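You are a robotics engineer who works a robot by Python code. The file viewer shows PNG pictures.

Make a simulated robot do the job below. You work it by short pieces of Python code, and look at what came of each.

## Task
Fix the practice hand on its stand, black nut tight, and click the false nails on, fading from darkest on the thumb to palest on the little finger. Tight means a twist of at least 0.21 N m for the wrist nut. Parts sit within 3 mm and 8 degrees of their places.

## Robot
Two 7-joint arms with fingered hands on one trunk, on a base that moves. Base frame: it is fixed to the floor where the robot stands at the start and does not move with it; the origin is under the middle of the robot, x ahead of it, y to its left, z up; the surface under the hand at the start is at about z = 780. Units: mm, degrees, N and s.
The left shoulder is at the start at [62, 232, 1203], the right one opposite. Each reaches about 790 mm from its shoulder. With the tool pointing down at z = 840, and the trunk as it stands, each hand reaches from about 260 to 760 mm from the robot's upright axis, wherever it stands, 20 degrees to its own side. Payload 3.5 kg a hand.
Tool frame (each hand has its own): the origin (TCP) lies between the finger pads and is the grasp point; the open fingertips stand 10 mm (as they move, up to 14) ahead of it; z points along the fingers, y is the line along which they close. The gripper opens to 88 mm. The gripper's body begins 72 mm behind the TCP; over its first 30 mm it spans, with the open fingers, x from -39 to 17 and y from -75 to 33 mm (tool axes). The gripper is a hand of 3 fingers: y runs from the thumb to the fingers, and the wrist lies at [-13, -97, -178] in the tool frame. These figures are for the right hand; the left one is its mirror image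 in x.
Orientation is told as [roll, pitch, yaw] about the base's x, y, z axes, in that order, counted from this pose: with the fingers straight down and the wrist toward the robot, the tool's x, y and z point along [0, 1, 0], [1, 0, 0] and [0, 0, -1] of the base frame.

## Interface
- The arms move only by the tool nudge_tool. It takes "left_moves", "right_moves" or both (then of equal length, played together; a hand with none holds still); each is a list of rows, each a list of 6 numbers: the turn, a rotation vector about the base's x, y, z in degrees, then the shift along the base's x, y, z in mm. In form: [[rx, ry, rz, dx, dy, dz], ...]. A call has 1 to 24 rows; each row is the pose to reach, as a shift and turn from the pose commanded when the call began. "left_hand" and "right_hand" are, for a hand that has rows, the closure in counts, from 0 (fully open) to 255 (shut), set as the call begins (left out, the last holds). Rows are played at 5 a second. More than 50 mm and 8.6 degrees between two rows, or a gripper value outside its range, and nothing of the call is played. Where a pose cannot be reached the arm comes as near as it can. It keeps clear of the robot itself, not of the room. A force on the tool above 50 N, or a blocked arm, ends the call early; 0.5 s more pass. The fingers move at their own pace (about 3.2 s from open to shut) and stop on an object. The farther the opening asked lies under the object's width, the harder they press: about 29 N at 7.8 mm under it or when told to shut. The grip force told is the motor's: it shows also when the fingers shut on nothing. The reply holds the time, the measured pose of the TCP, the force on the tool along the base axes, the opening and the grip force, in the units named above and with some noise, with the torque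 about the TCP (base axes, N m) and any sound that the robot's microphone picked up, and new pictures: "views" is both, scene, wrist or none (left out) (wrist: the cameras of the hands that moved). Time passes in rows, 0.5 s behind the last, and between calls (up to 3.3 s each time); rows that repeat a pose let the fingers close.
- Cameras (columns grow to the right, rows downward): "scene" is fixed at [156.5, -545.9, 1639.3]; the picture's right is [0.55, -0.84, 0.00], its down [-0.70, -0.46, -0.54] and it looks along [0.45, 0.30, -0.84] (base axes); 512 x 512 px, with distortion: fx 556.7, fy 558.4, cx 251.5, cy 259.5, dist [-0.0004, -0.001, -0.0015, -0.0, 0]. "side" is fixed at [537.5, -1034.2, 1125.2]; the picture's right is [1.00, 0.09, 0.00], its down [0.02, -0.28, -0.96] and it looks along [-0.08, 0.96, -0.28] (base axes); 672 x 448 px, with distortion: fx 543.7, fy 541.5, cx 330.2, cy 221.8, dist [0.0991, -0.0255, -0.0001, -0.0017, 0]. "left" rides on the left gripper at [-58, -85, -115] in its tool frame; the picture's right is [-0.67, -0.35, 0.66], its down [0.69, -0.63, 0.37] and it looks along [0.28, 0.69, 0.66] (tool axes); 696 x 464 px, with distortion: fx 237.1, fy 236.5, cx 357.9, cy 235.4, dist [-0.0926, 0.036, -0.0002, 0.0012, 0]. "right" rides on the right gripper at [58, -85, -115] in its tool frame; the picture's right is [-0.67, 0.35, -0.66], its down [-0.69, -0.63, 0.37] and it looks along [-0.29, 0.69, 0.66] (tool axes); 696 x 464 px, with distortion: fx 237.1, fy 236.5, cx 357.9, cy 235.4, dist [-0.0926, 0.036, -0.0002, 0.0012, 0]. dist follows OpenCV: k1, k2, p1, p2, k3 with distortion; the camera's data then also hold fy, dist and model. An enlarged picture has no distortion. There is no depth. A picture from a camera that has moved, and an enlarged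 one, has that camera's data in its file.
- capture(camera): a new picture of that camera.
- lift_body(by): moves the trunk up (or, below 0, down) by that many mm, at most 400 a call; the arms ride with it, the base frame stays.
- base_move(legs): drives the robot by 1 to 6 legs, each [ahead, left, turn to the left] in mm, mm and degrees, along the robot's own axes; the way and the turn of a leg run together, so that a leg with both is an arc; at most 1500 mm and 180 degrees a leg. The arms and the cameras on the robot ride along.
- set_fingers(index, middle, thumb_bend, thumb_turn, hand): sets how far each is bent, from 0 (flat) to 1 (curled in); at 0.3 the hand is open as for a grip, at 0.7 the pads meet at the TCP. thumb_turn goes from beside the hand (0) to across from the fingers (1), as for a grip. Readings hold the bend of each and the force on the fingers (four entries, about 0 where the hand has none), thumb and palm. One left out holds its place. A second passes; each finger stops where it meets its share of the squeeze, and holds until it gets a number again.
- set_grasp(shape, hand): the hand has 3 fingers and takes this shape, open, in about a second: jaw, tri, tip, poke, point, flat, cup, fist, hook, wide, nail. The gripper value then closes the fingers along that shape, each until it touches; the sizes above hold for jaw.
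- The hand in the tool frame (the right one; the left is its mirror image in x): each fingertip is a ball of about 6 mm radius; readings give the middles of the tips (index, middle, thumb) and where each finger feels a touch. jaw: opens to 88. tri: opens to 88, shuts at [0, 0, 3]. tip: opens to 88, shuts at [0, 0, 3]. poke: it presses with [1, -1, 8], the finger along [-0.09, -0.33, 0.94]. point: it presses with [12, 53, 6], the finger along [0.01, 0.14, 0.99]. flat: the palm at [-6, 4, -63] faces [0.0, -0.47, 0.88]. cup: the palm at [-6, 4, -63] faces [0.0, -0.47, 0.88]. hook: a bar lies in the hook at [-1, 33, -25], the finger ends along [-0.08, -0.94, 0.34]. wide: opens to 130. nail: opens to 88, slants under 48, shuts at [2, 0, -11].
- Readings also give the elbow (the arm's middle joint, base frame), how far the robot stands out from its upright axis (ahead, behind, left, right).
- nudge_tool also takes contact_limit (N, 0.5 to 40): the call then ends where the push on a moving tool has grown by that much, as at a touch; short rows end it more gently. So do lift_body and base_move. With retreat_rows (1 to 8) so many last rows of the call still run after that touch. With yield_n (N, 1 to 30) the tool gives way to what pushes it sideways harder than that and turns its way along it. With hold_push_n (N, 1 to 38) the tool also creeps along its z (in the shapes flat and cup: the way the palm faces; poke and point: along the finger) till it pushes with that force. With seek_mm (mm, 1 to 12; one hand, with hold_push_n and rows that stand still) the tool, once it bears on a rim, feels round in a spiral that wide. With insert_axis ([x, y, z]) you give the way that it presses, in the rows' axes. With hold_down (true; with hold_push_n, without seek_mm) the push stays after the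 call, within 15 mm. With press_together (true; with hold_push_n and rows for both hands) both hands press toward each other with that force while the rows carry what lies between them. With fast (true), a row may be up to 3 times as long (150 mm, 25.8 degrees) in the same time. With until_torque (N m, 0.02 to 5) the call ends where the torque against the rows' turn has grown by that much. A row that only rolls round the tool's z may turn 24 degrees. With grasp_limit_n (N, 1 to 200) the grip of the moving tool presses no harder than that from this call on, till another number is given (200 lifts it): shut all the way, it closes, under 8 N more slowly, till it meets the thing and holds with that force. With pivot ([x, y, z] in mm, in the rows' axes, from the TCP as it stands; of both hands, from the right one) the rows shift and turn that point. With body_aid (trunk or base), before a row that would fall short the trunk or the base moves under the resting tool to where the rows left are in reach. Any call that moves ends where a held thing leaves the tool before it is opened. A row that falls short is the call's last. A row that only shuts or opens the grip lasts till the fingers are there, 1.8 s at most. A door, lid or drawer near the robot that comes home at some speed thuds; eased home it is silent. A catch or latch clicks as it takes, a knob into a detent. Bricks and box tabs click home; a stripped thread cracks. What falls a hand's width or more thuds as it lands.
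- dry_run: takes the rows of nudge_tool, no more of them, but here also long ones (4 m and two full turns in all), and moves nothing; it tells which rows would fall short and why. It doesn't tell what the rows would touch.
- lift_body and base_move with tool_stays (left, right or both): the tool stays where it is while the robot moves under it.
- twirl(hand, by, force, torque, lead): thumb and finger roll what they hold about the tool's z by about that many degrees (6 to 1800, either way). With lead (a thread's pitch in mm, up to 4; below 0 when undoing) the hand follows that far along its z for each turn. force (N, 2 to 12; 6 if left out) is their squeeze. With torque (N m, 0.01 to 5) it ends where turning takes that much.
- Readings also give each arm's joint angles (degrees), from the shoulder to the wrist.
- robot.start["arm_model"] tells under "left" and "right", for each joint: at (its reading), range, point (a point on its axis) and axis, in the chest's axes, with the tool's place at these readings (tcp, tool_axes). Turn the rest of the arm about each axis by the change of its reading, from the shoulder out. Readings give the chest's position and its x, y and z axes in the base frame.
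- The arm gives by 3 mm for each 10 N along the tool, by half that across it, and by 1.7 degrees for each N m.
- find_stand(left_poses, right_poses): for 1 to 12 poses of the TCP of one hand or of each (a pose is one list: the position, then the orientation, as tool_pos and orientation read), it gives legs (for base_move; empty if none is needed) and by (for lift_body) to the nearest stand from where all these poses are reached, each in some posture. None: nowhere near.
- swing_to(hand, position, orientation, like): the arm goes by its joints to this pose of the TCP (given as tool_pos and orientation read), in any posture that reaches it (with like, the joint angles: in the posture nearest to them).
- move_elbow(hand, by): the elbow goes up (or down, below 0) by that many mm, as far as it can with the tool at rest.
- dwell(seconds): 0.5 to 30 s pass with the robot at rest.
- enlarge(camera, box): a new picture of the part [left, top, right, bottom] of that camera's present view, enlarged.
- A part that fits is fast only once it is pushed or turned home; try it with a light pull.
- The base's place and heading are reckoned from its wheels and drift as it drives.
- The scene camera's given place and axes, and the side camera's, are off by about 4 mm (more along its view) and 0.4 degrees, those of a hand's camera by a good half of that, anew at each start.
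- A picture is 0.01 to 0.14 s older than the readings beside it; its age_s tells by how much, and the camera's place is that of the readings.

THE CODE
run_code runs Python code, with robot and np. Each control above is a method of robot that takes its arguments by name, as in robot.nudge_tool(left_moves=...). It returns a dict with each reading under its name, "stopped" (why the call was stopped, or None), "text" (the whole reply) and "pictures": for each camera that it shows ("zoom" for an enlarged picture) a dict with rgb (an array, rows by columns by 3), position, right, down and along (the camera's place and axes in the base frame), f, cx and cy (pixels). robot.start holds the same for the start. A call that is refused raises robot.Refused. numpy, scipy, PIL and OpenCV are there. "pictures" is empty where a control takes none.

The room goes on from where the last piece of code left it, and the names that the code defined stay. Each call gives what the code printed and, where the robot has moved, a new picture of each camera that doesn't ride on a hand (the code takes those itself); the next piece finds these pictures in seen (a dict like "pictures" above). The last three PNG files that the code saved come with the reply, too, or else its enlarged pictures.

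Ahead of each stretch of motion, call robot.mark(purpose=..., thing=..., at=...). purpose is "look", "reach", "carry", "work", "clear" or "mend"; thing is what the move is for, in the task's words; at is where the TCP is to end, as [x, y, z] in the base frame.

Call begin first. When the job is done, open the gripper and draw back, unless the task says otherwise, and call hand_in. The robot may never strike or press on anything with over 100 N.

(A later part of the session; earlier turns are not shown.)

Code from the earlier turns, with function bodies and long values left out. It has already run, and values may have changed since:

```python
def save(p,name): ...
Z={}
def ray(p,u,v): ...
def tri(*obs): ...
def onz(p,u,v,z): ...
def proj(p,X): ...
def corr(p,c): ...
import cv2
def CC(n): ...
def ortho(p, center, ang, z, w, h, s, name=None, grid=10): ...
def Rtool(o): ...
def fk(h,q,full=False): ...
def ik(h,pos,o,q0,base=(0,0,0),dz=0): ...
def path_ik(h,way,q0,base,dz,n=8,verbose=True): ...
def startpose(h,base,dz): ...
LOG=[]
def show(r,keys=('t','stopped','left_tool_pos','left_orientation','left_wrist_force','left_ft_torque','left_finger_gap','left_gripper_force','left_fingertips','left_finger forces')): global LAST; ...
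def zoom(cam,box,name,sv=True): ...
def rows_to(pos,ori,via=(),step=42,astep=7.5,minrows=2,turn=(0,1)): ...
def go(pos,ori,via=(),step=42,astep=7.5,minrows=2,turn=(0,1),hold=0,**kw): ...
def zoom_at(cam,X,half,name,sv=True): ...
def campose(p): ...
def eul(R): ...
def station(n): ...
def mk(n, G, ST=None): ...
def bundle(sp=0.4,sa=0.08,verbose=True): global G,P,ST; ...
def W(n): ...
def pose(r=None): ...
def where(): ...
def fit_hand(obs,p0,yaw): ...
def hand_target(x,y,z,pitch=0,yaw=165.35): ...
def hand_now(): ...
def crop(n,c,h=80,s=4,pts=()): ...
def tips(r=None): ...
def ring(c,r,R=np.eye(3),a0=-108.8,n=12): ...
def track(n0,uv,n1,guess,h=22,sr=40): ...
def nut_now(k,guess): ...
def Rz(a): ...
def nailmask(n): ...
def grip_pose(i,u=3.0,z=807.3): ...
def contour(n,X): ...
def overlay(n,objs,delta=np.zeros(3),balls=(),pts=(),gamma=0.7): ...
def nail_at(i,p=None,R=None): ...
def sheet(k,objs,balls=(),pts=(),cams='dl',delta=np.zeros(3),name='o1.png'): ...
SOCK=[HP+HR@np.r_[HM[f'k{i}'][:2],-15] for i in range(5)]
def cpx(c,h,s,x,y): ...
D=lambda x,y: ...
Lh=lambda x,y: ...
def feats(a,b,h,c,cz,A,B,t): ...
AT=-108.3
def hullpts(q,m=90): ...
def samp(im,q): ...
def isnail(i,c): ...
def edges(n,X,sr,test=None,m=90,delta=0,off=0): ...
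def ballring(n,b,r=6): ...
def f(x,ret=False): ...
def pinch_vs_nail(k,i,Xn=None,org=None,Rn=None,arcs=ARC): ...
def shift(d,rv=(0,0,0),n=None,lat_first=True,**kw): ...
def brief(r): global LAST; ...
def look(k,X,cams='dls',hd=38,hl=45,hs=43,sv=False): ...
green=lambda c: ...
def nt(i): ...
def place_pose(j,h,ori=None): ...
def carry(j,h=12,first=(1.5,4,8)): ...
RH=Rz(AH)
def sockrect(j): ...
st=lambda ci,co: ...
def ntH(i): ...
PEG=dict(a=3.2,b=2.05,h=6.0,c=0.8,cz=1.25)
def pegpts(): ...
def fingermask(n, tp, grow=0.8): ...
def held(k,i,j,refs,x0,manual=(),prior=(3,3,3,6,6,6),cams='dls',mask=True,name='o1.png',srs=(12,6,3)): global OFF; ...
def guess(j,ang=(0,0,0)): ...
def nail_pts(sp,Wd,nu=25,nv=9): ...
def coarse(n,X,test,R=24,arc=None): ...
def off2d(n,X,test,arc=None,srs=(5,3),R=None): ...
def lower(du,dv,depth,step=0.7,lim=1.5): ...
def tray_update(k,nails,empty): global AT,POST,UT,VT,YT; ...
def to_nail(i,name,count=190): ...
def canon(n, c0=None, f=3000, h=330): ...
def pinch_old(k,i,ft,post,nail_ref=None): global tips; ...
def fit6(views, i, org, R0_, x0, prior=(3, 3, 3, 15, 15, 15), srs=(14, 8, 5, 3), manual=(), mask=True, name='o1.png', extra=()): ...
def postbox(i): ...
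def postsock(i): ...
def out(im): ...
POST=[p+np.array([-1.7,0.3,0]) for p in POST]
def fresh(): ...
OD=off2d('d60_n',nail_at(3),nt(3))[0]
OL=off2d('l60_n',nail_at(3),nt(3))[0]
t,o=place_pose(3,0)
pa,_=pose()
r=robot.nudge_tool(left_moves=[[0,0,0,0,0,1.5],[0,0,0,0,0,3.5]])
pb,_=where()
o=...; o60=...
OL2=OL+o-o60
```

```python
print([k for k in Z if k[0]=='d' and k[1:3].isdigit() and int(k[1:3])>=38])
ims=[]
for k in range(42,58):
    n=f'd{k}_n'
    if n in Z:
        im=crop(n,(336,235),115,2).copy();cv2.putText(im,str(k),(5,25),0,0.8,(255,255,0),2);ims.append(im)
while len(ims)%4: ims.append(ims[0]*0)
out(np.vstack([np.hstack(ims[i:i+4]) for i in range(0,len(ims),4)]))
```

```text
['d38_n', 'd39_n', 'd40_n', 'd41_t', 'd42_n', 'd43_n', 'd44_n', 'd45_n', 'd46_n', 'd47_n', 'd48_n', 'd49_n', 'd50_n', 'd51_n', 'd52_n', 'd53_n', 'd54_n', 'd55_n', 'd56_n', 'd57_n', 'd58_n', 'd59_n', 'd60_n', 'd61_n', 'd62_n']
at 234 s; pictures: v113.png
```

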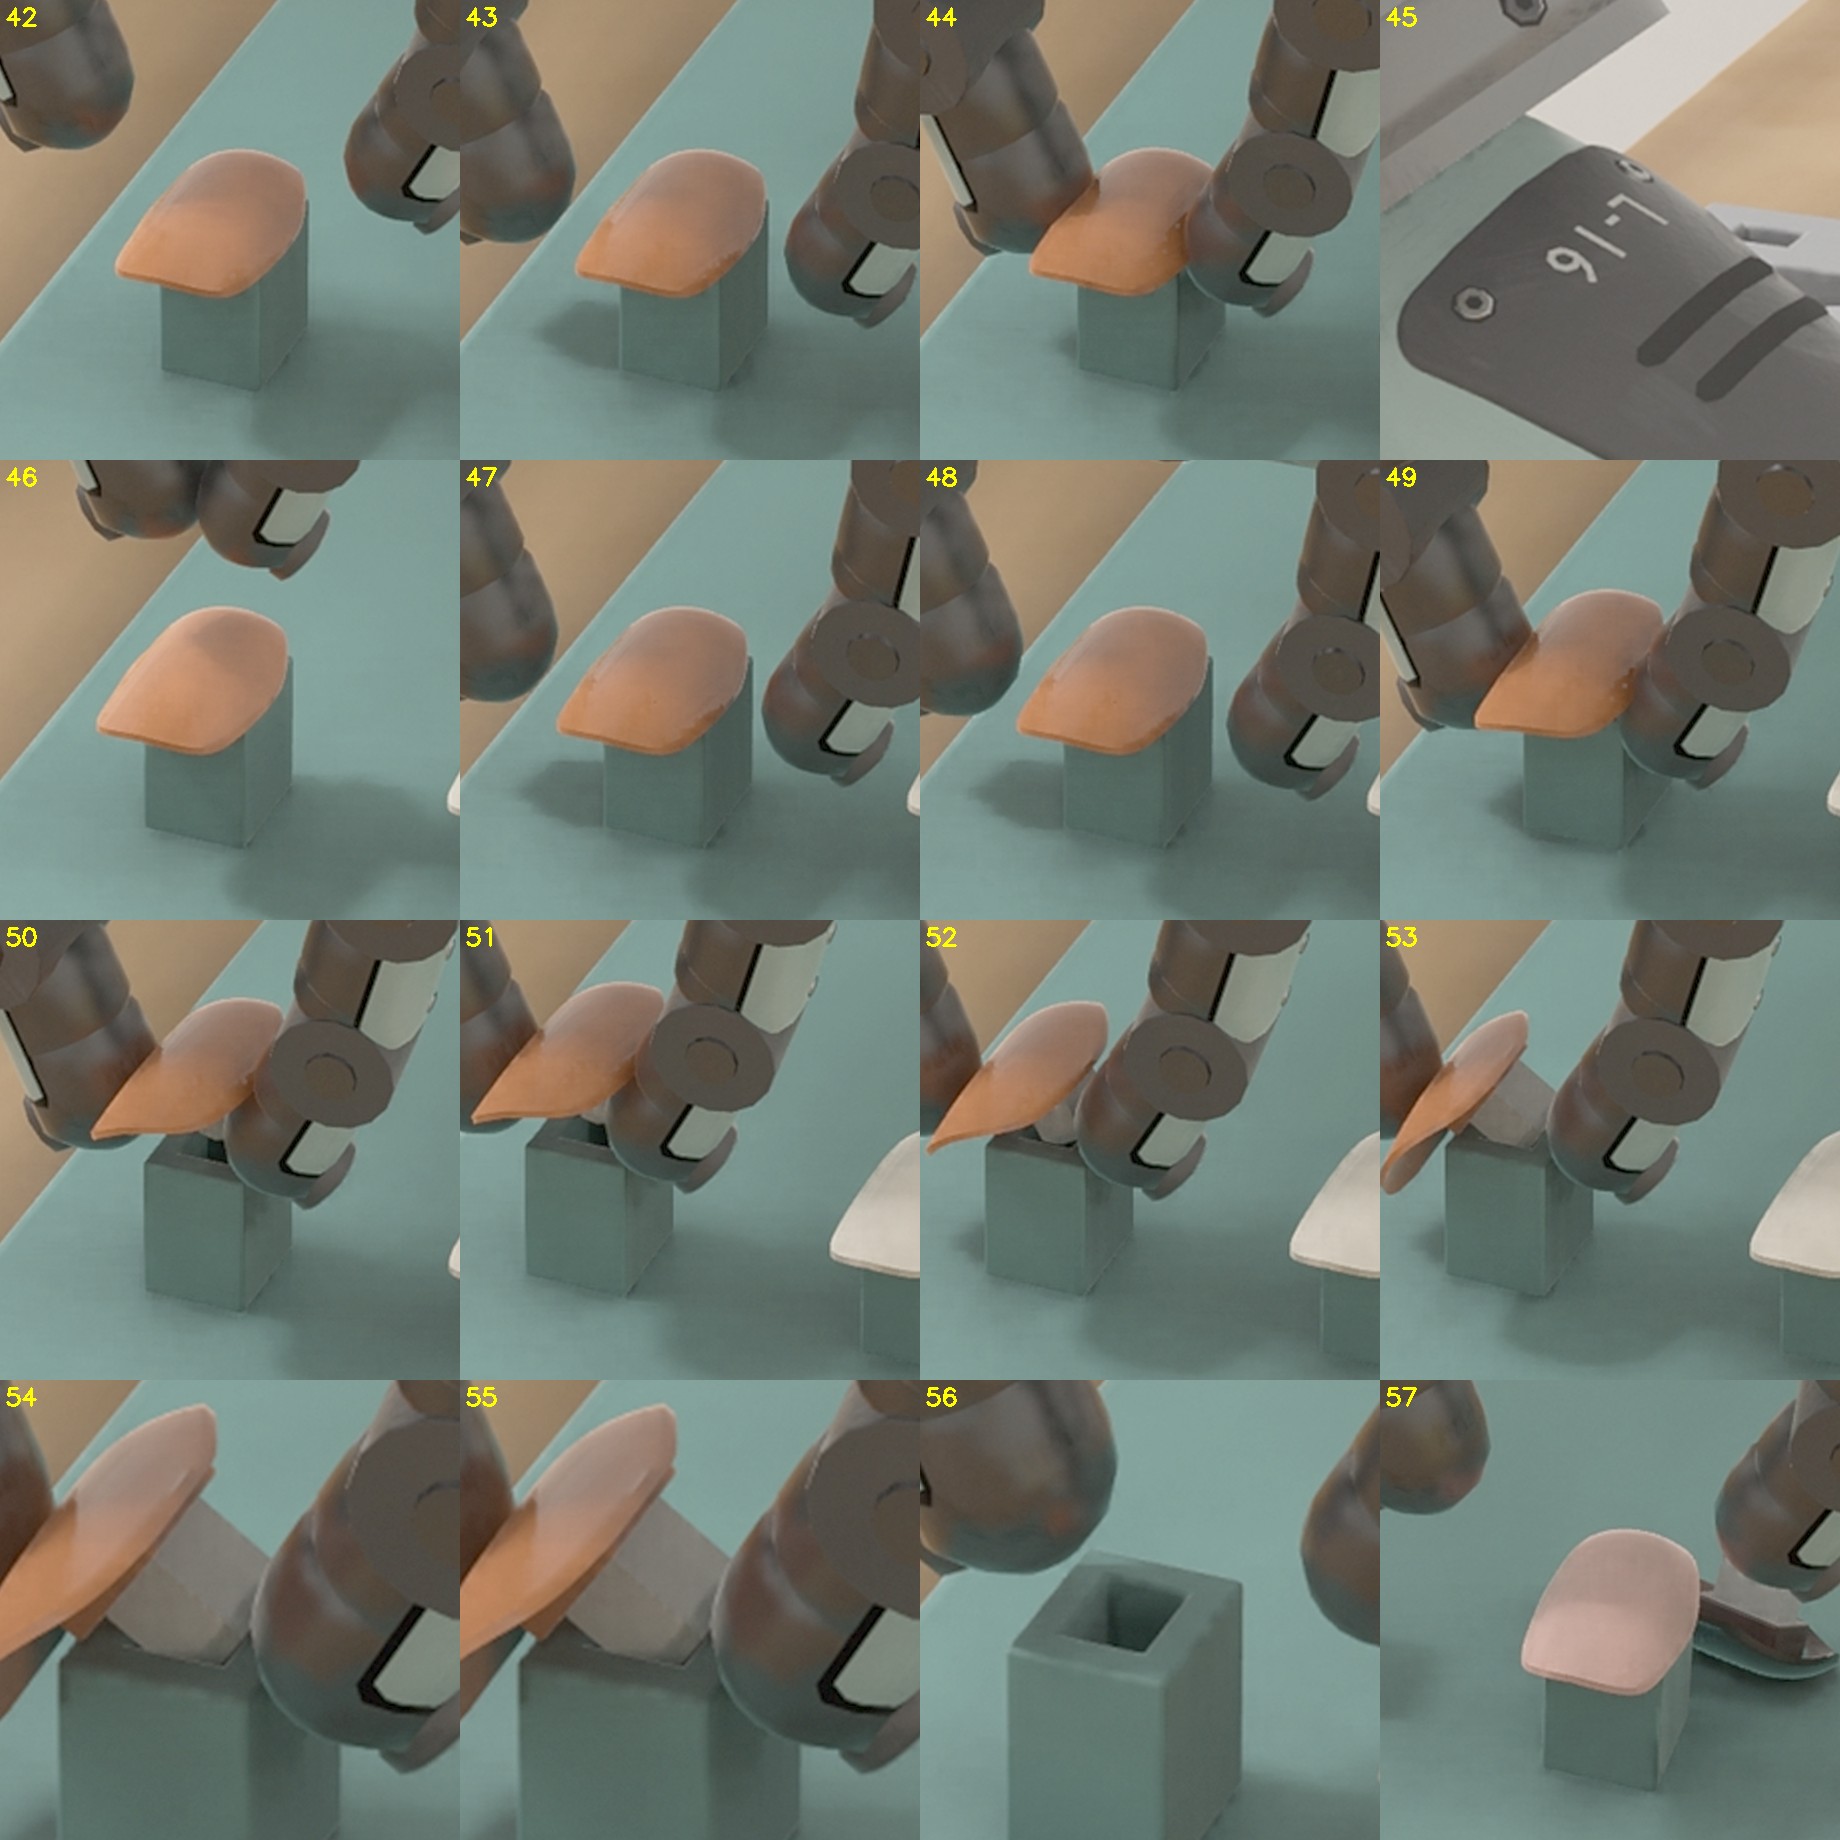

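```python
look(63,POST[3]+[0,0,2],'dl',hd=30,hs=32,hl=52)
x,tip=fit6({'d63_n':OD},3,POST[3],Rz(AT),[0,0.7,4.3,-10,0,-1],prior=(1,3,3,25,25,25))
print(Z['d62_n'].get('age_s'),Z['d63_n'].get('age_s'))
out(np.hstack([crop(f'd{k}_n',(336,250),110,3) for k in (61,62,63)]))
out(np.hstack([crop(f'l{k}_n',(350,220),110,3) for k in (61,62,63)]))
```

```text
nail [-0.05  0.22  4.87 -9.75 -3.46  0.24] peg tip [ 0.31 -0.8  -1.03] {'d63_n': 80}
0.081 0.081
at 234 s; pictures: o1.png, v114.png, v115.png
```

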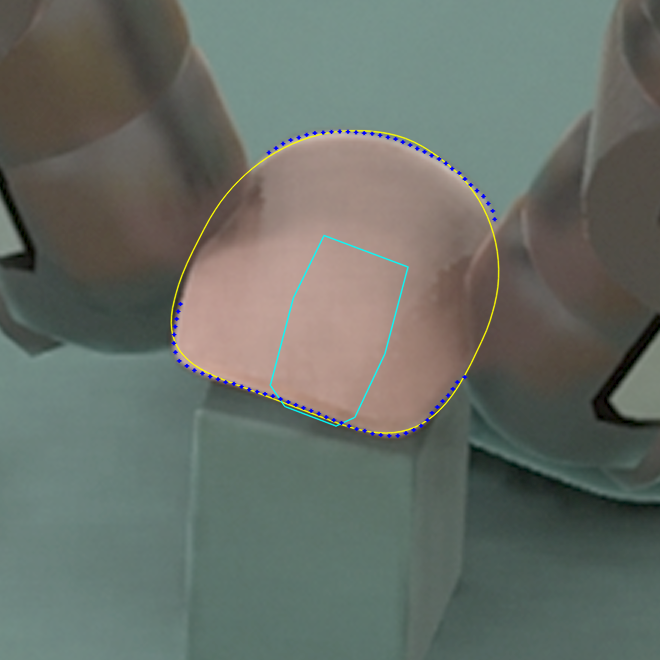

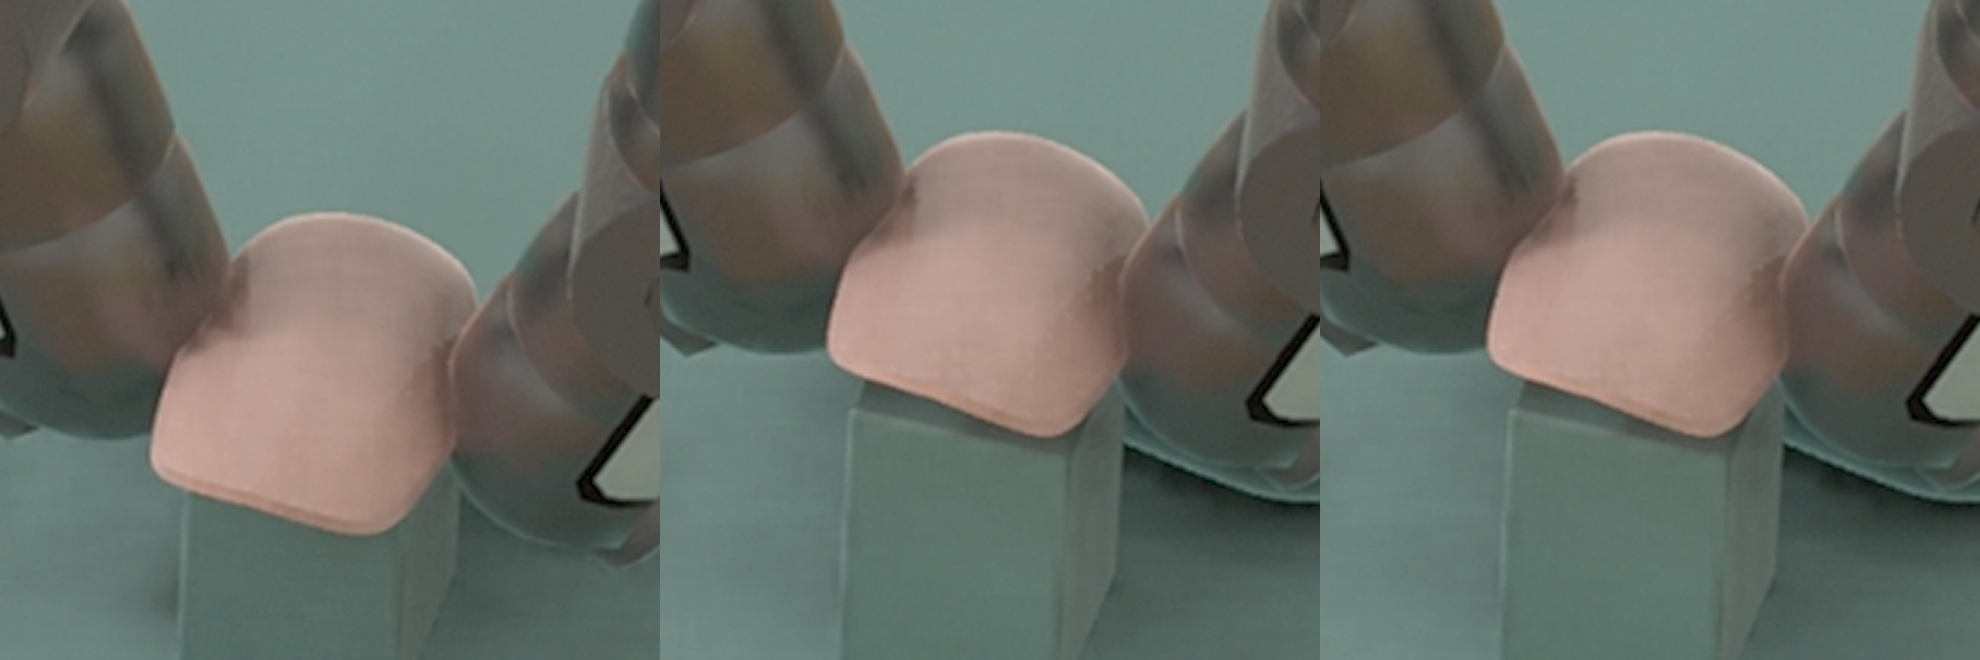

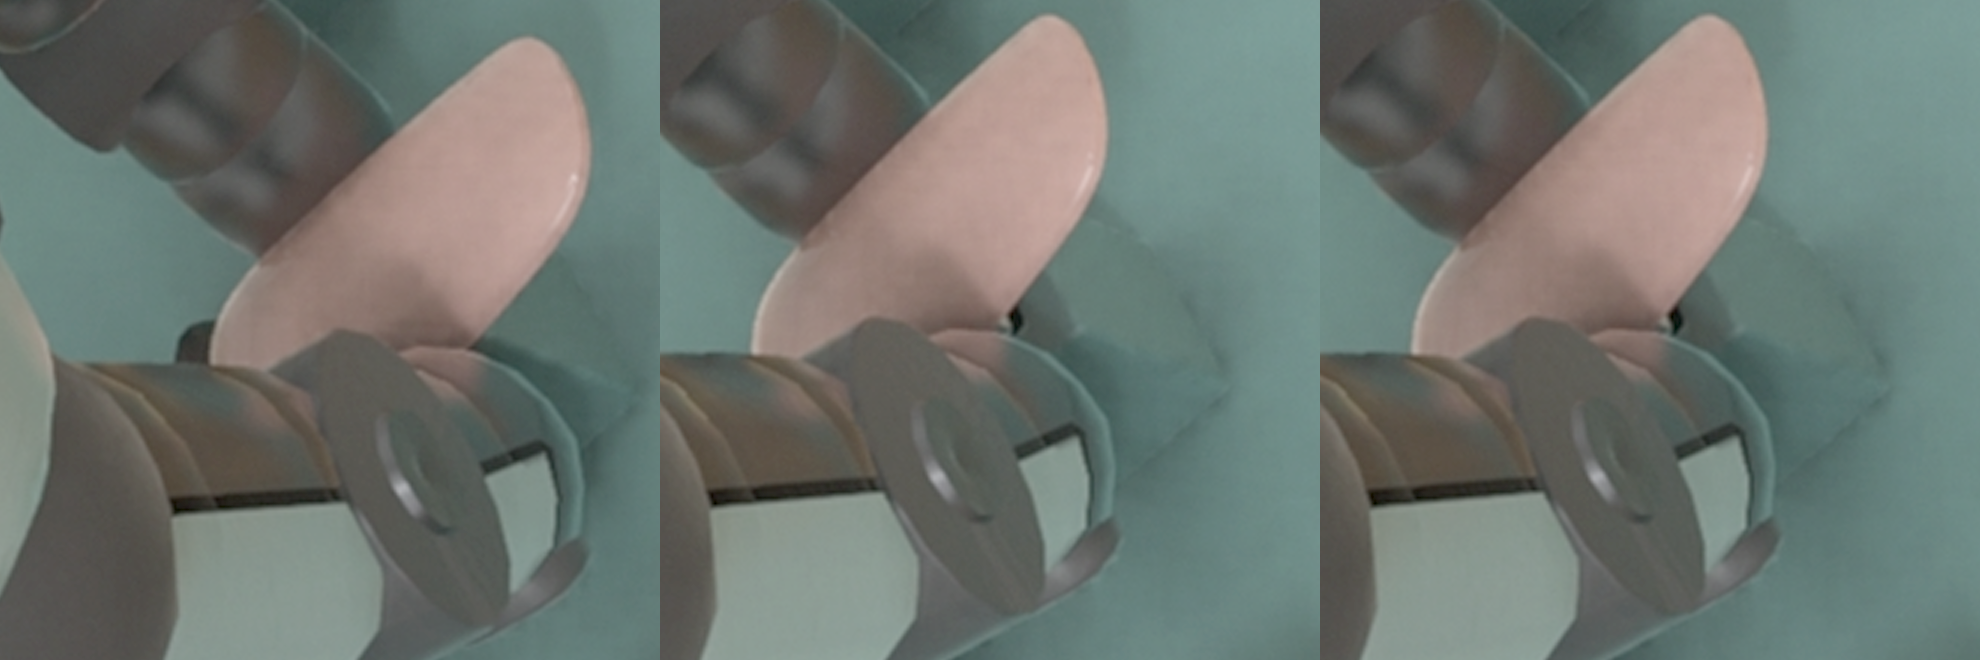

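```python
r=robot.nudge_tool(left_moves=[[0,0,0,0,0,2.5],[0,0,0,0,0,5.5]]);brief(r);pb,_=where()
look(64,POST[3]+[0,0,6],'dl',hd=30,hs=32,hl=52)
o,q,e=off2d('l64_n',postsock(4),lambda ci,co:(ci.mean(-1)<0.9*co.mean(-1))&green(co),R=30);OL2=OL+o-o60;print(o,len(q))
x,tip=fit6({'d64_n':OD,'l64_n':OL2},3,POST[3],Rz(AT),[0,0.5,10.3,-10,-3,0],prior=(3,3,3,25,25,25));fresh()
out(np.hstack([overlay('d64_n',[]),overlay('l64_n',[])[:448]]))
```

```text
t: 234.5 | tool_pos: [597.5, -517.2, 816.2] | orientation: [0.0, -0.9, -17.8] | wrist_force: [0.2, 0.6, 0.7] | ft_torque: [-0.02, -0.02, 0.0] | finger_gap: 8.1 | gripper_force: 1.3 | finger forces: [2.1, 0.1, 0.0, 0.0, 2.1, 0.0] | fingertips: [[-0.3, 10.9, 4.3], [8.5, -3.1, -42.2], [0.0, -11.2, 1.7]] | touch: [[-1.0, 7.9, 3.0], -, [-1.4, -5.8, 1.1]] | joint angles: [105.8, 28.0, -92.8, 86.6, 77.2, -79.6, 114.2]
cam-pose [ 596.19 -517.18  816.21] [  0.28  -1.01 -17.88]
[-2.62 -6.08] 60
nail [-0.79  0.39 10.43 -8.19  0.71  0.77] peg tip [-0.85 -0.47  4.49] {'d64_n': 75, 'l64_n': 63}
at 234 s; pictures: scene, side, v116.png, v117.png
```

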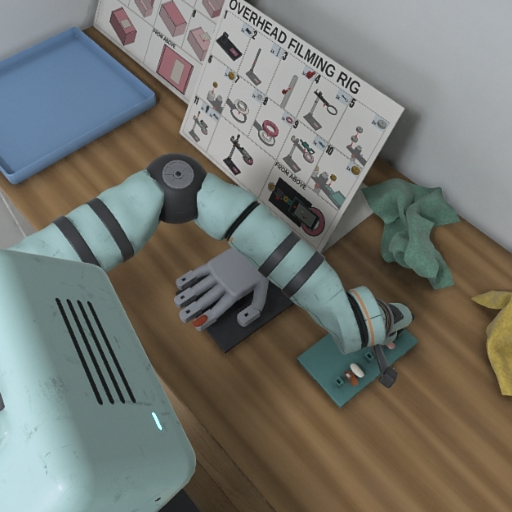

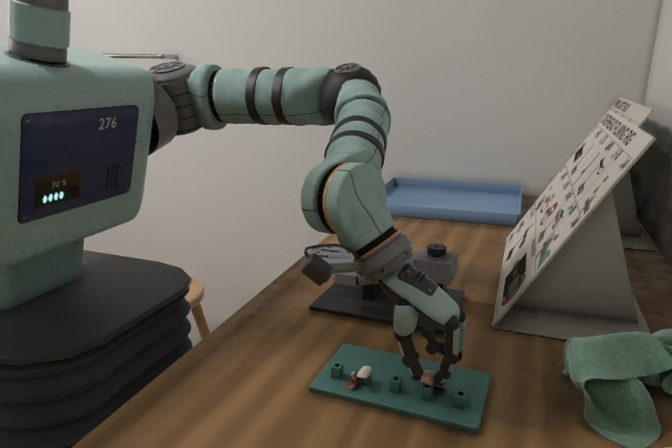

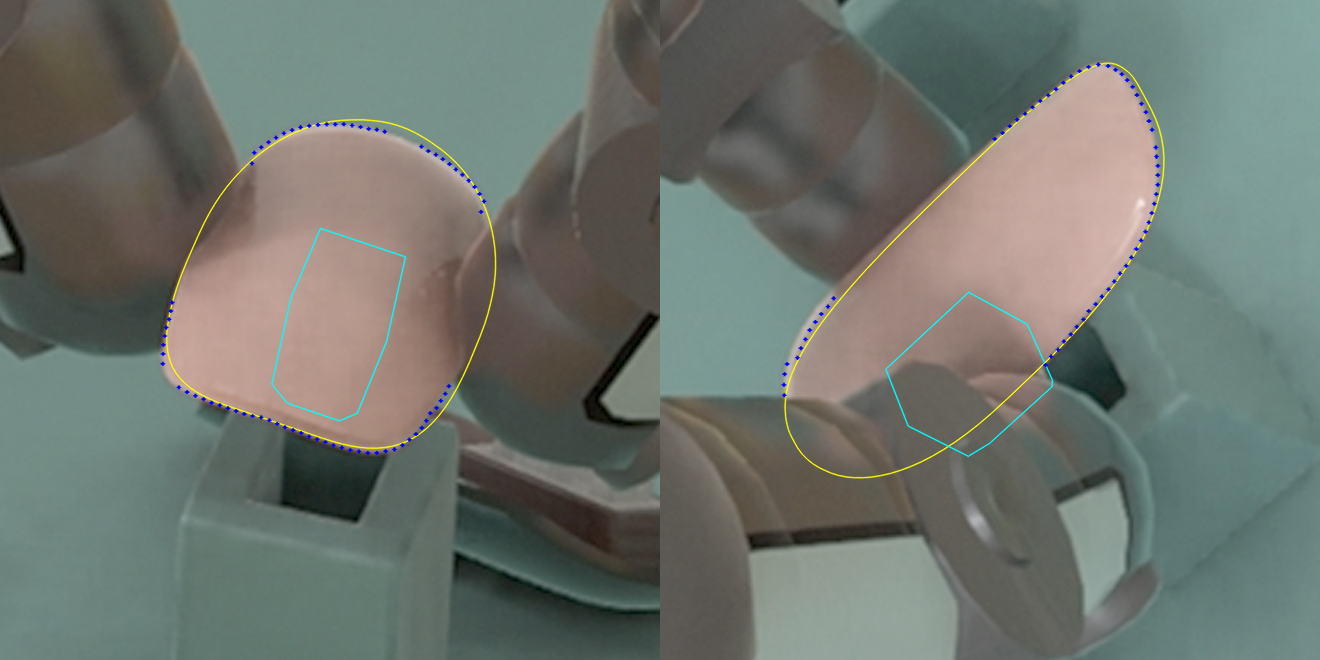

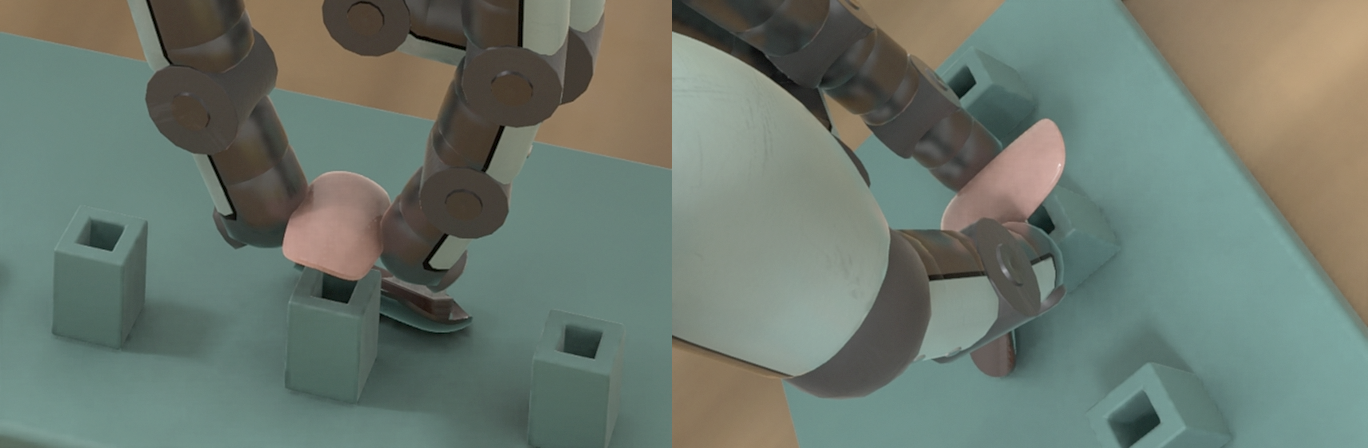

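```python
NT=np.array([2.3,-0.7,6.4])
r=carry(3,h=11.5,first=(4,));print(r['stopped'])
look(65,SOCK[3]+[0,0,7],'dls',hd=30,hs=32,hl=52)
out(np.hstack([overlay(f'{c}65_n',[sockrect(j) for j in range(5)])[:448] for c in 'dls']))
```

```text
t: 239.5 | tool_pos: [465.3, -206.0, 861.7] | orientation: [-0.3, -1.1, -108.3] | wrist_force: [-0.1, 0.2, -0.4] | ft_torque: [0.02, -0.03, -0.01] | finger_gap: 8.1 | gripper_force: 1.2 | finger forces: [2.0, 0.0, 0.1, 0.0, 1.9, 0.0] | fingertips: [[-0.3, 10.9, 4.3], [8.5, -3.1, -42.2], [0.0, -11.2, 1.7]] | touch: [[-1.0, 6.7, 3.3], -, [-0.9, -5.9, 0.9]] | joint angles: [83.4, 97.1, -78.4, 128.9, 141.1, -55.7, -44.9]
cam-pose [ 463.81 -207.09  861.72] [  -0.25   -0.98 -108.45]
None
at 239 s; pictures: scene, side, v118.png
```

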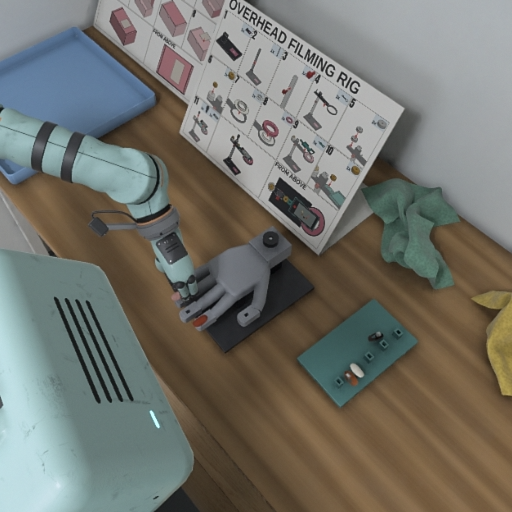

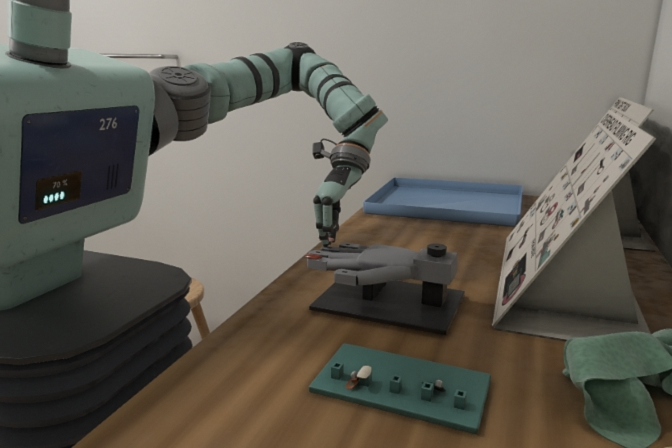

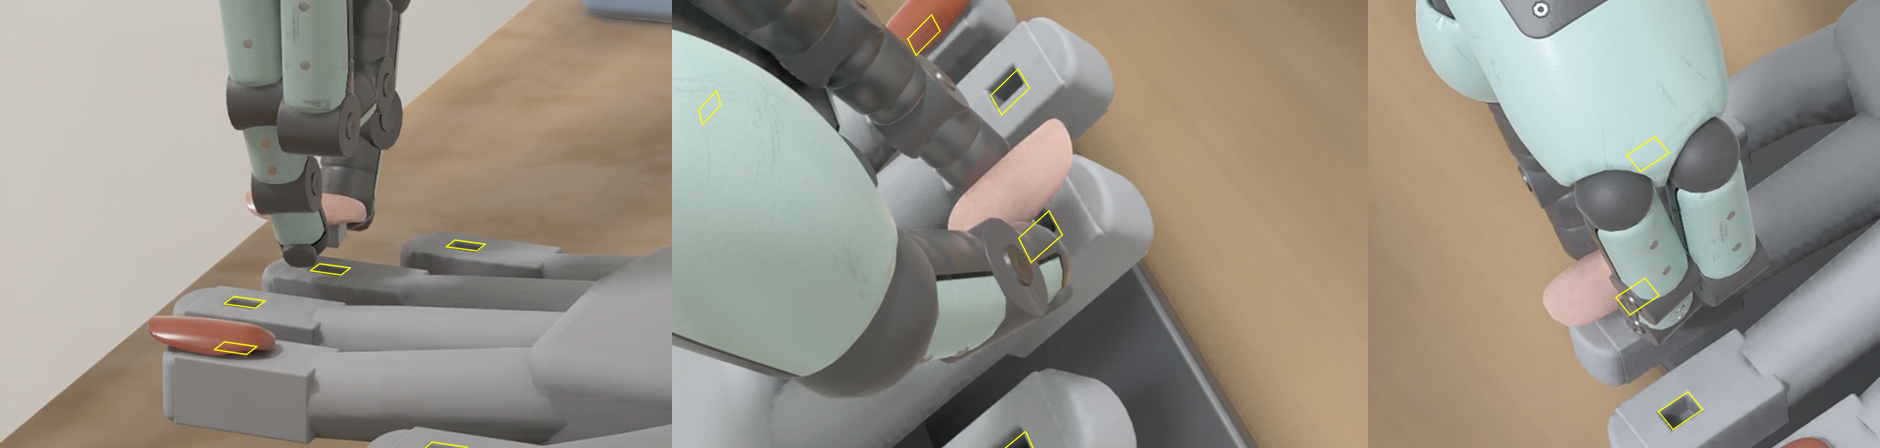

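```python
x,tip=held(65,3,3,dict(d=[2,3,4],l=[2],s=[2]),guess(3,(-9,0,0))+[0,0.7,0,0,0,0]);fresh()
out(np.hstack([crop('d65_n',(315,230),75,6),crop('l65_n',(360,205),75,6)]))
```

```text
d65_n [([-2.3, 1.5], 84), ([-0.6, 1.1], 74), ([-0.0, 1.4], 82)]
l65_n [([-4.8, -4.9], 90)]
s65_n [([-0.9, 1.5], 90)]
nail u,v,w,roll,pitch,yaw [ 0.61  0.08 10.51 -8.27 -2.54 -4.41] +- [0.1  0.19 0.18 0.8  0.74 0.96] peg tip [ 0.81 -0.8   4.58] {'d65_n': 0, 'l65_n': 62, 's65_n': 50}
at 239 s; pictures: v119.png, v120.png
```

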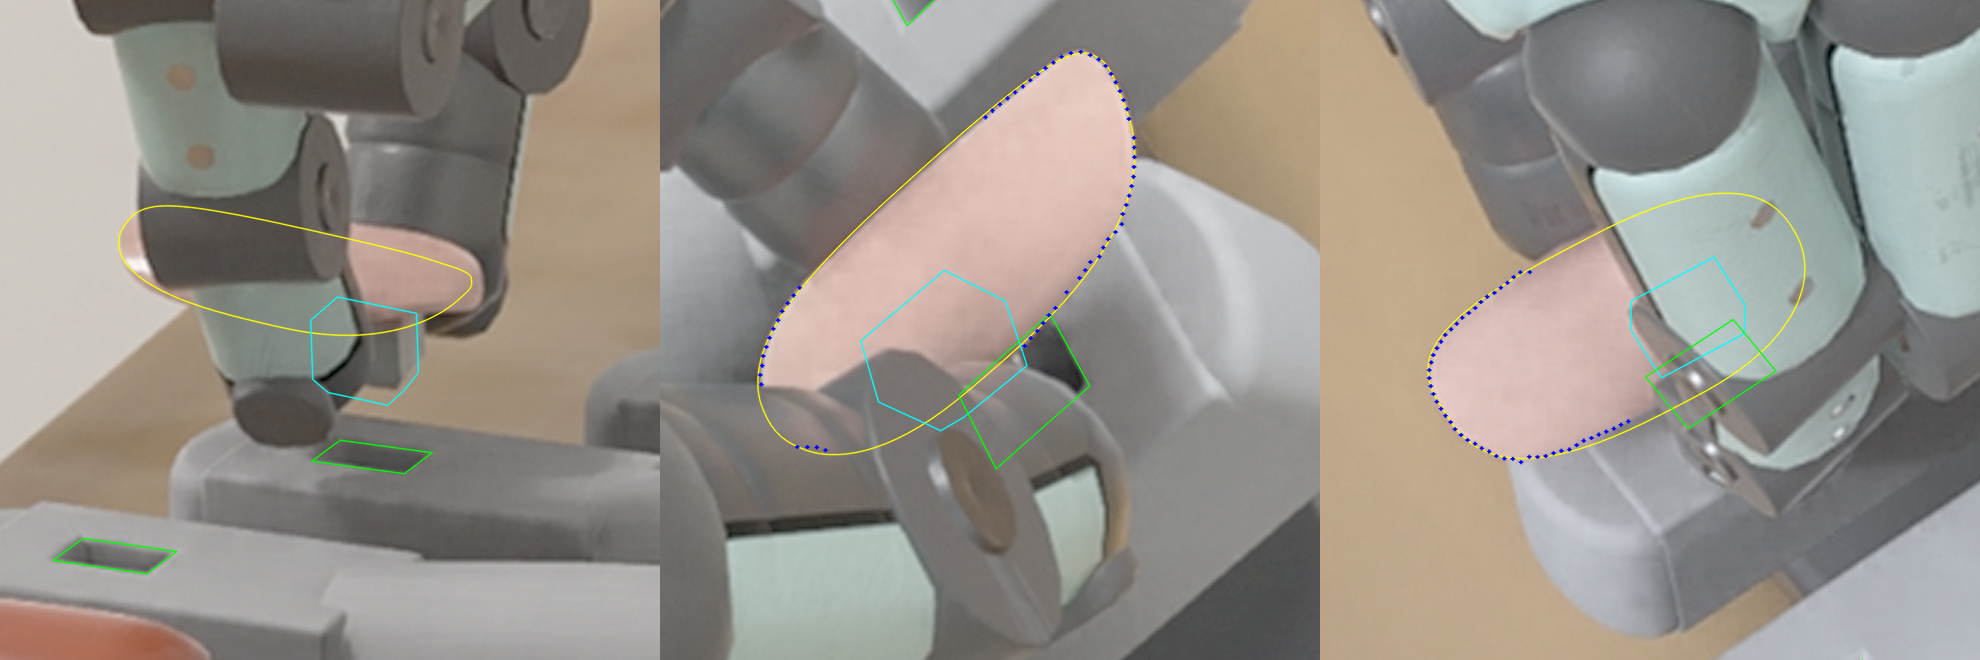

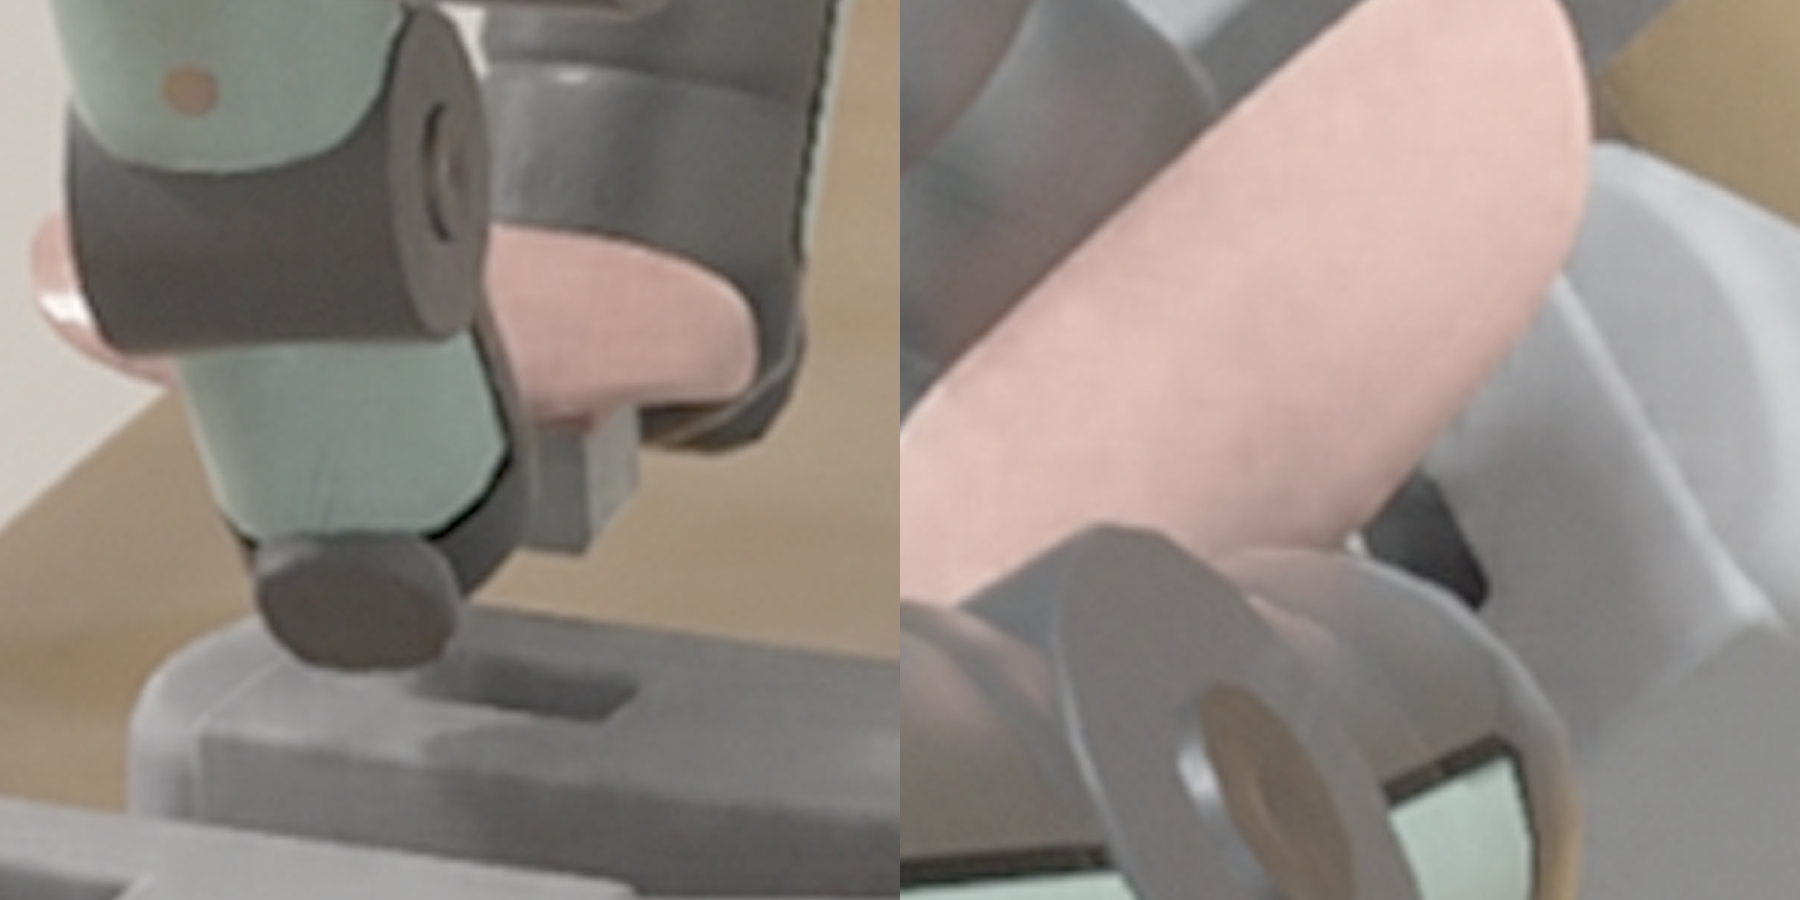

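```python
print(PEG)
a,b,h,c,cz=[PEG[k] for k in('a','b','h','c','cz')]
C=(315,230)
man=[('d',[-(a-c),b-c,-h],*cpx(C,75,6,584,553)),('d',[-a,-b,-h+cz],*cpx(C,75,6,637,487))]
x,tip=held(65,3,3,dict(d=[3],l=[2],s=[2]),[0.3,0,11.5,-9,0,-2],manual=man);fresh()
x,tip=held(65,3,3,dict(d=[3],l=[2],s=[2]),x,manual=man,mask=False,srs=(4,2));fresh()
```

```text
{'a': 3.2, 'b': 2.05, 'h': 6.0, 'c': 0.8, 'cz': 1.25}
d65_n [([-0.6, 1.1], 74)]
l65_n [([-4.8, -4.9], 90)]
s65_n [([-0.9, 1.5], 90)]
nail u,v,w,roll,pitch,yaw [ 0.45 -0.65 11.25 -8.88  0.04 -1.09] +- [0.09 0.15 0.13 0.79 0.6  0.83] peg tip [ 0.42 -1.57  5.32] {'d65_n': 0, 'l65_n': 61, 's65_n': 52}
d65_n [([-0.6, 1.1], 74)]
l65_n [([-4.8, -4.9], 90)]
s65_n [([-0.9, 1.5], 90)]
nail u,v,w,roll,pitch,yaw [ 0.38 -0.72 11.33 -9.12  0.62 -0.78] +- [0.08 0.09 0.06 0.56 0.4  0.59] peg tip [ 0.3  -1.67  5.41] {'d65_n': 41, 'l65_n': 82, 's65_n': 60}
at 239 s; pictures: v121.png, v122.png
```

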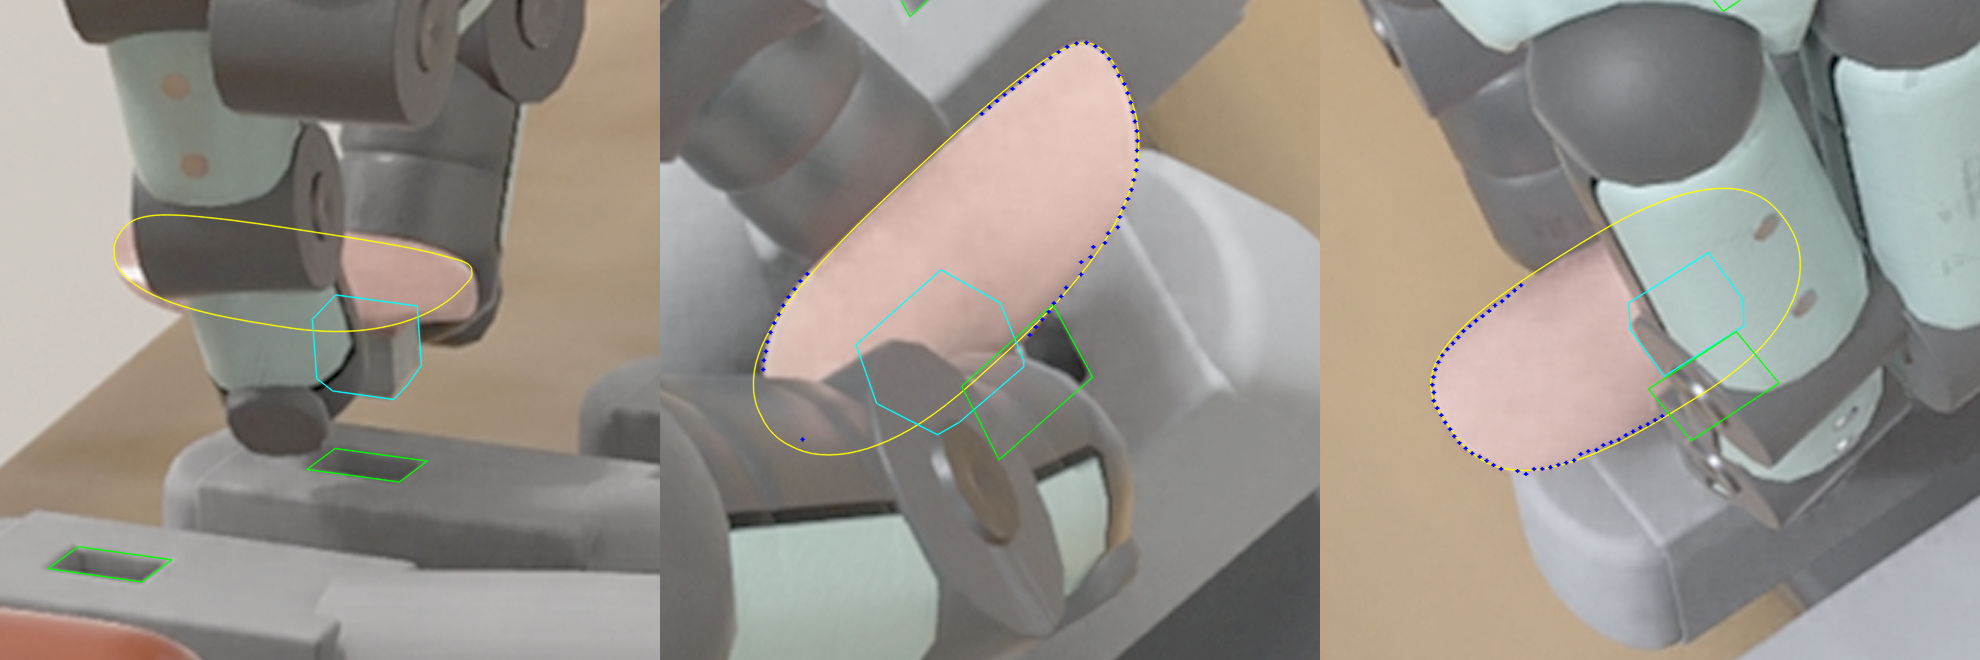

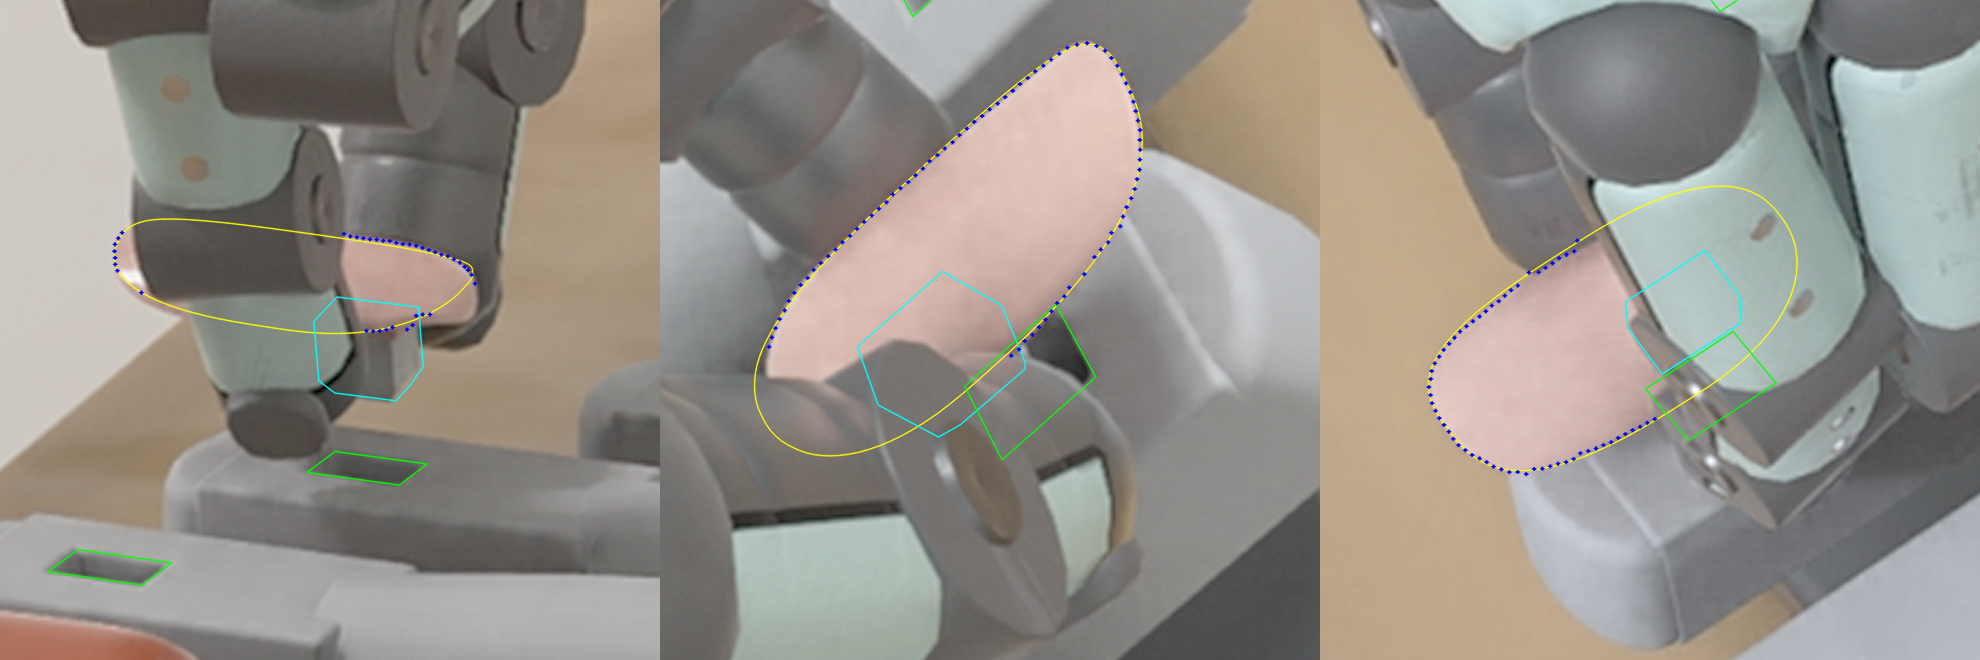

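```python
shift(RH@[-0.3,1.35,-3.8],rv=[0,0,0.6])
look(66,SOCK[3]+[0,0,7],'dls',hd=30,hs=32,hl=52)
def held2(k,i,j,refs,x0,manual=()):
    x,tip=held(k,i,j,refs,x0,manual=manual,prior=(3,3,3,.5,.5,.5))
    x,tip=held(k,i,j,refs,x,manual=manual,mask=False,srs=(5,3,2),prior=(3,3,3,2,2,2));fresh();return x,tip
x,tip=held2(66,3,3,dict(d=OFF['d'],l=[2],s=OFF['s']),[0,0.6,7.5,-9.1,0.6,0])
```

```text
t: 240.4 | tool_pos: [465.6, -207.6, 858.4] | orientation: [-0.3, -0.9, -107.7] | wrist_force: [0.1, -0.4, 0.1] | ft_torque: [0.01, 0.01, 0.01] | finger_gap: 8.1 | gripper_force: 1.3 | finger forces: [2.0, 0.0, 0.0, 0.0, 2.0, 0.0] | fingertips: [[-0.3, 10.9, 4.3], [8.5, -3.1, -42.2], [0.0, -11.2, 1.7]] | touch: [[-0.7, 7.4, 3.1], -, [-1.4, -5.9, 0.4]] | joint angles: [83.0, 96.8, -78.6, 128.9, 140.2, -54.9, -44.5]
l66_n [([-5.9, 4.3], 90)]
nail u,v,w,roll,pitch,yaw [-0.34  0.12  8.04 -8.88  0.51 -0.02] +- [0.08 0.1  0.12 0.48 0.42 0.43] peg tip [-0.39 -0.81  2.11] {'d66_n': 5, 'l66_n': 58, 's66_n': 56}
l66_n [([-5.9, 4.3], 90)]
nail u,v,w,roll,pitch,yaw [-0.4   0.09  8.19 -9.12  1.4   0.19] +- [0.08 0.09 0.08 0.53 0.44 0.58] peg tip [-0.54 -0.86  2.27] {'d66_n': 43, 'l66_n': 82, 's66_n': 60}
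at 240 s; pictures: scene, side, v123.png
```

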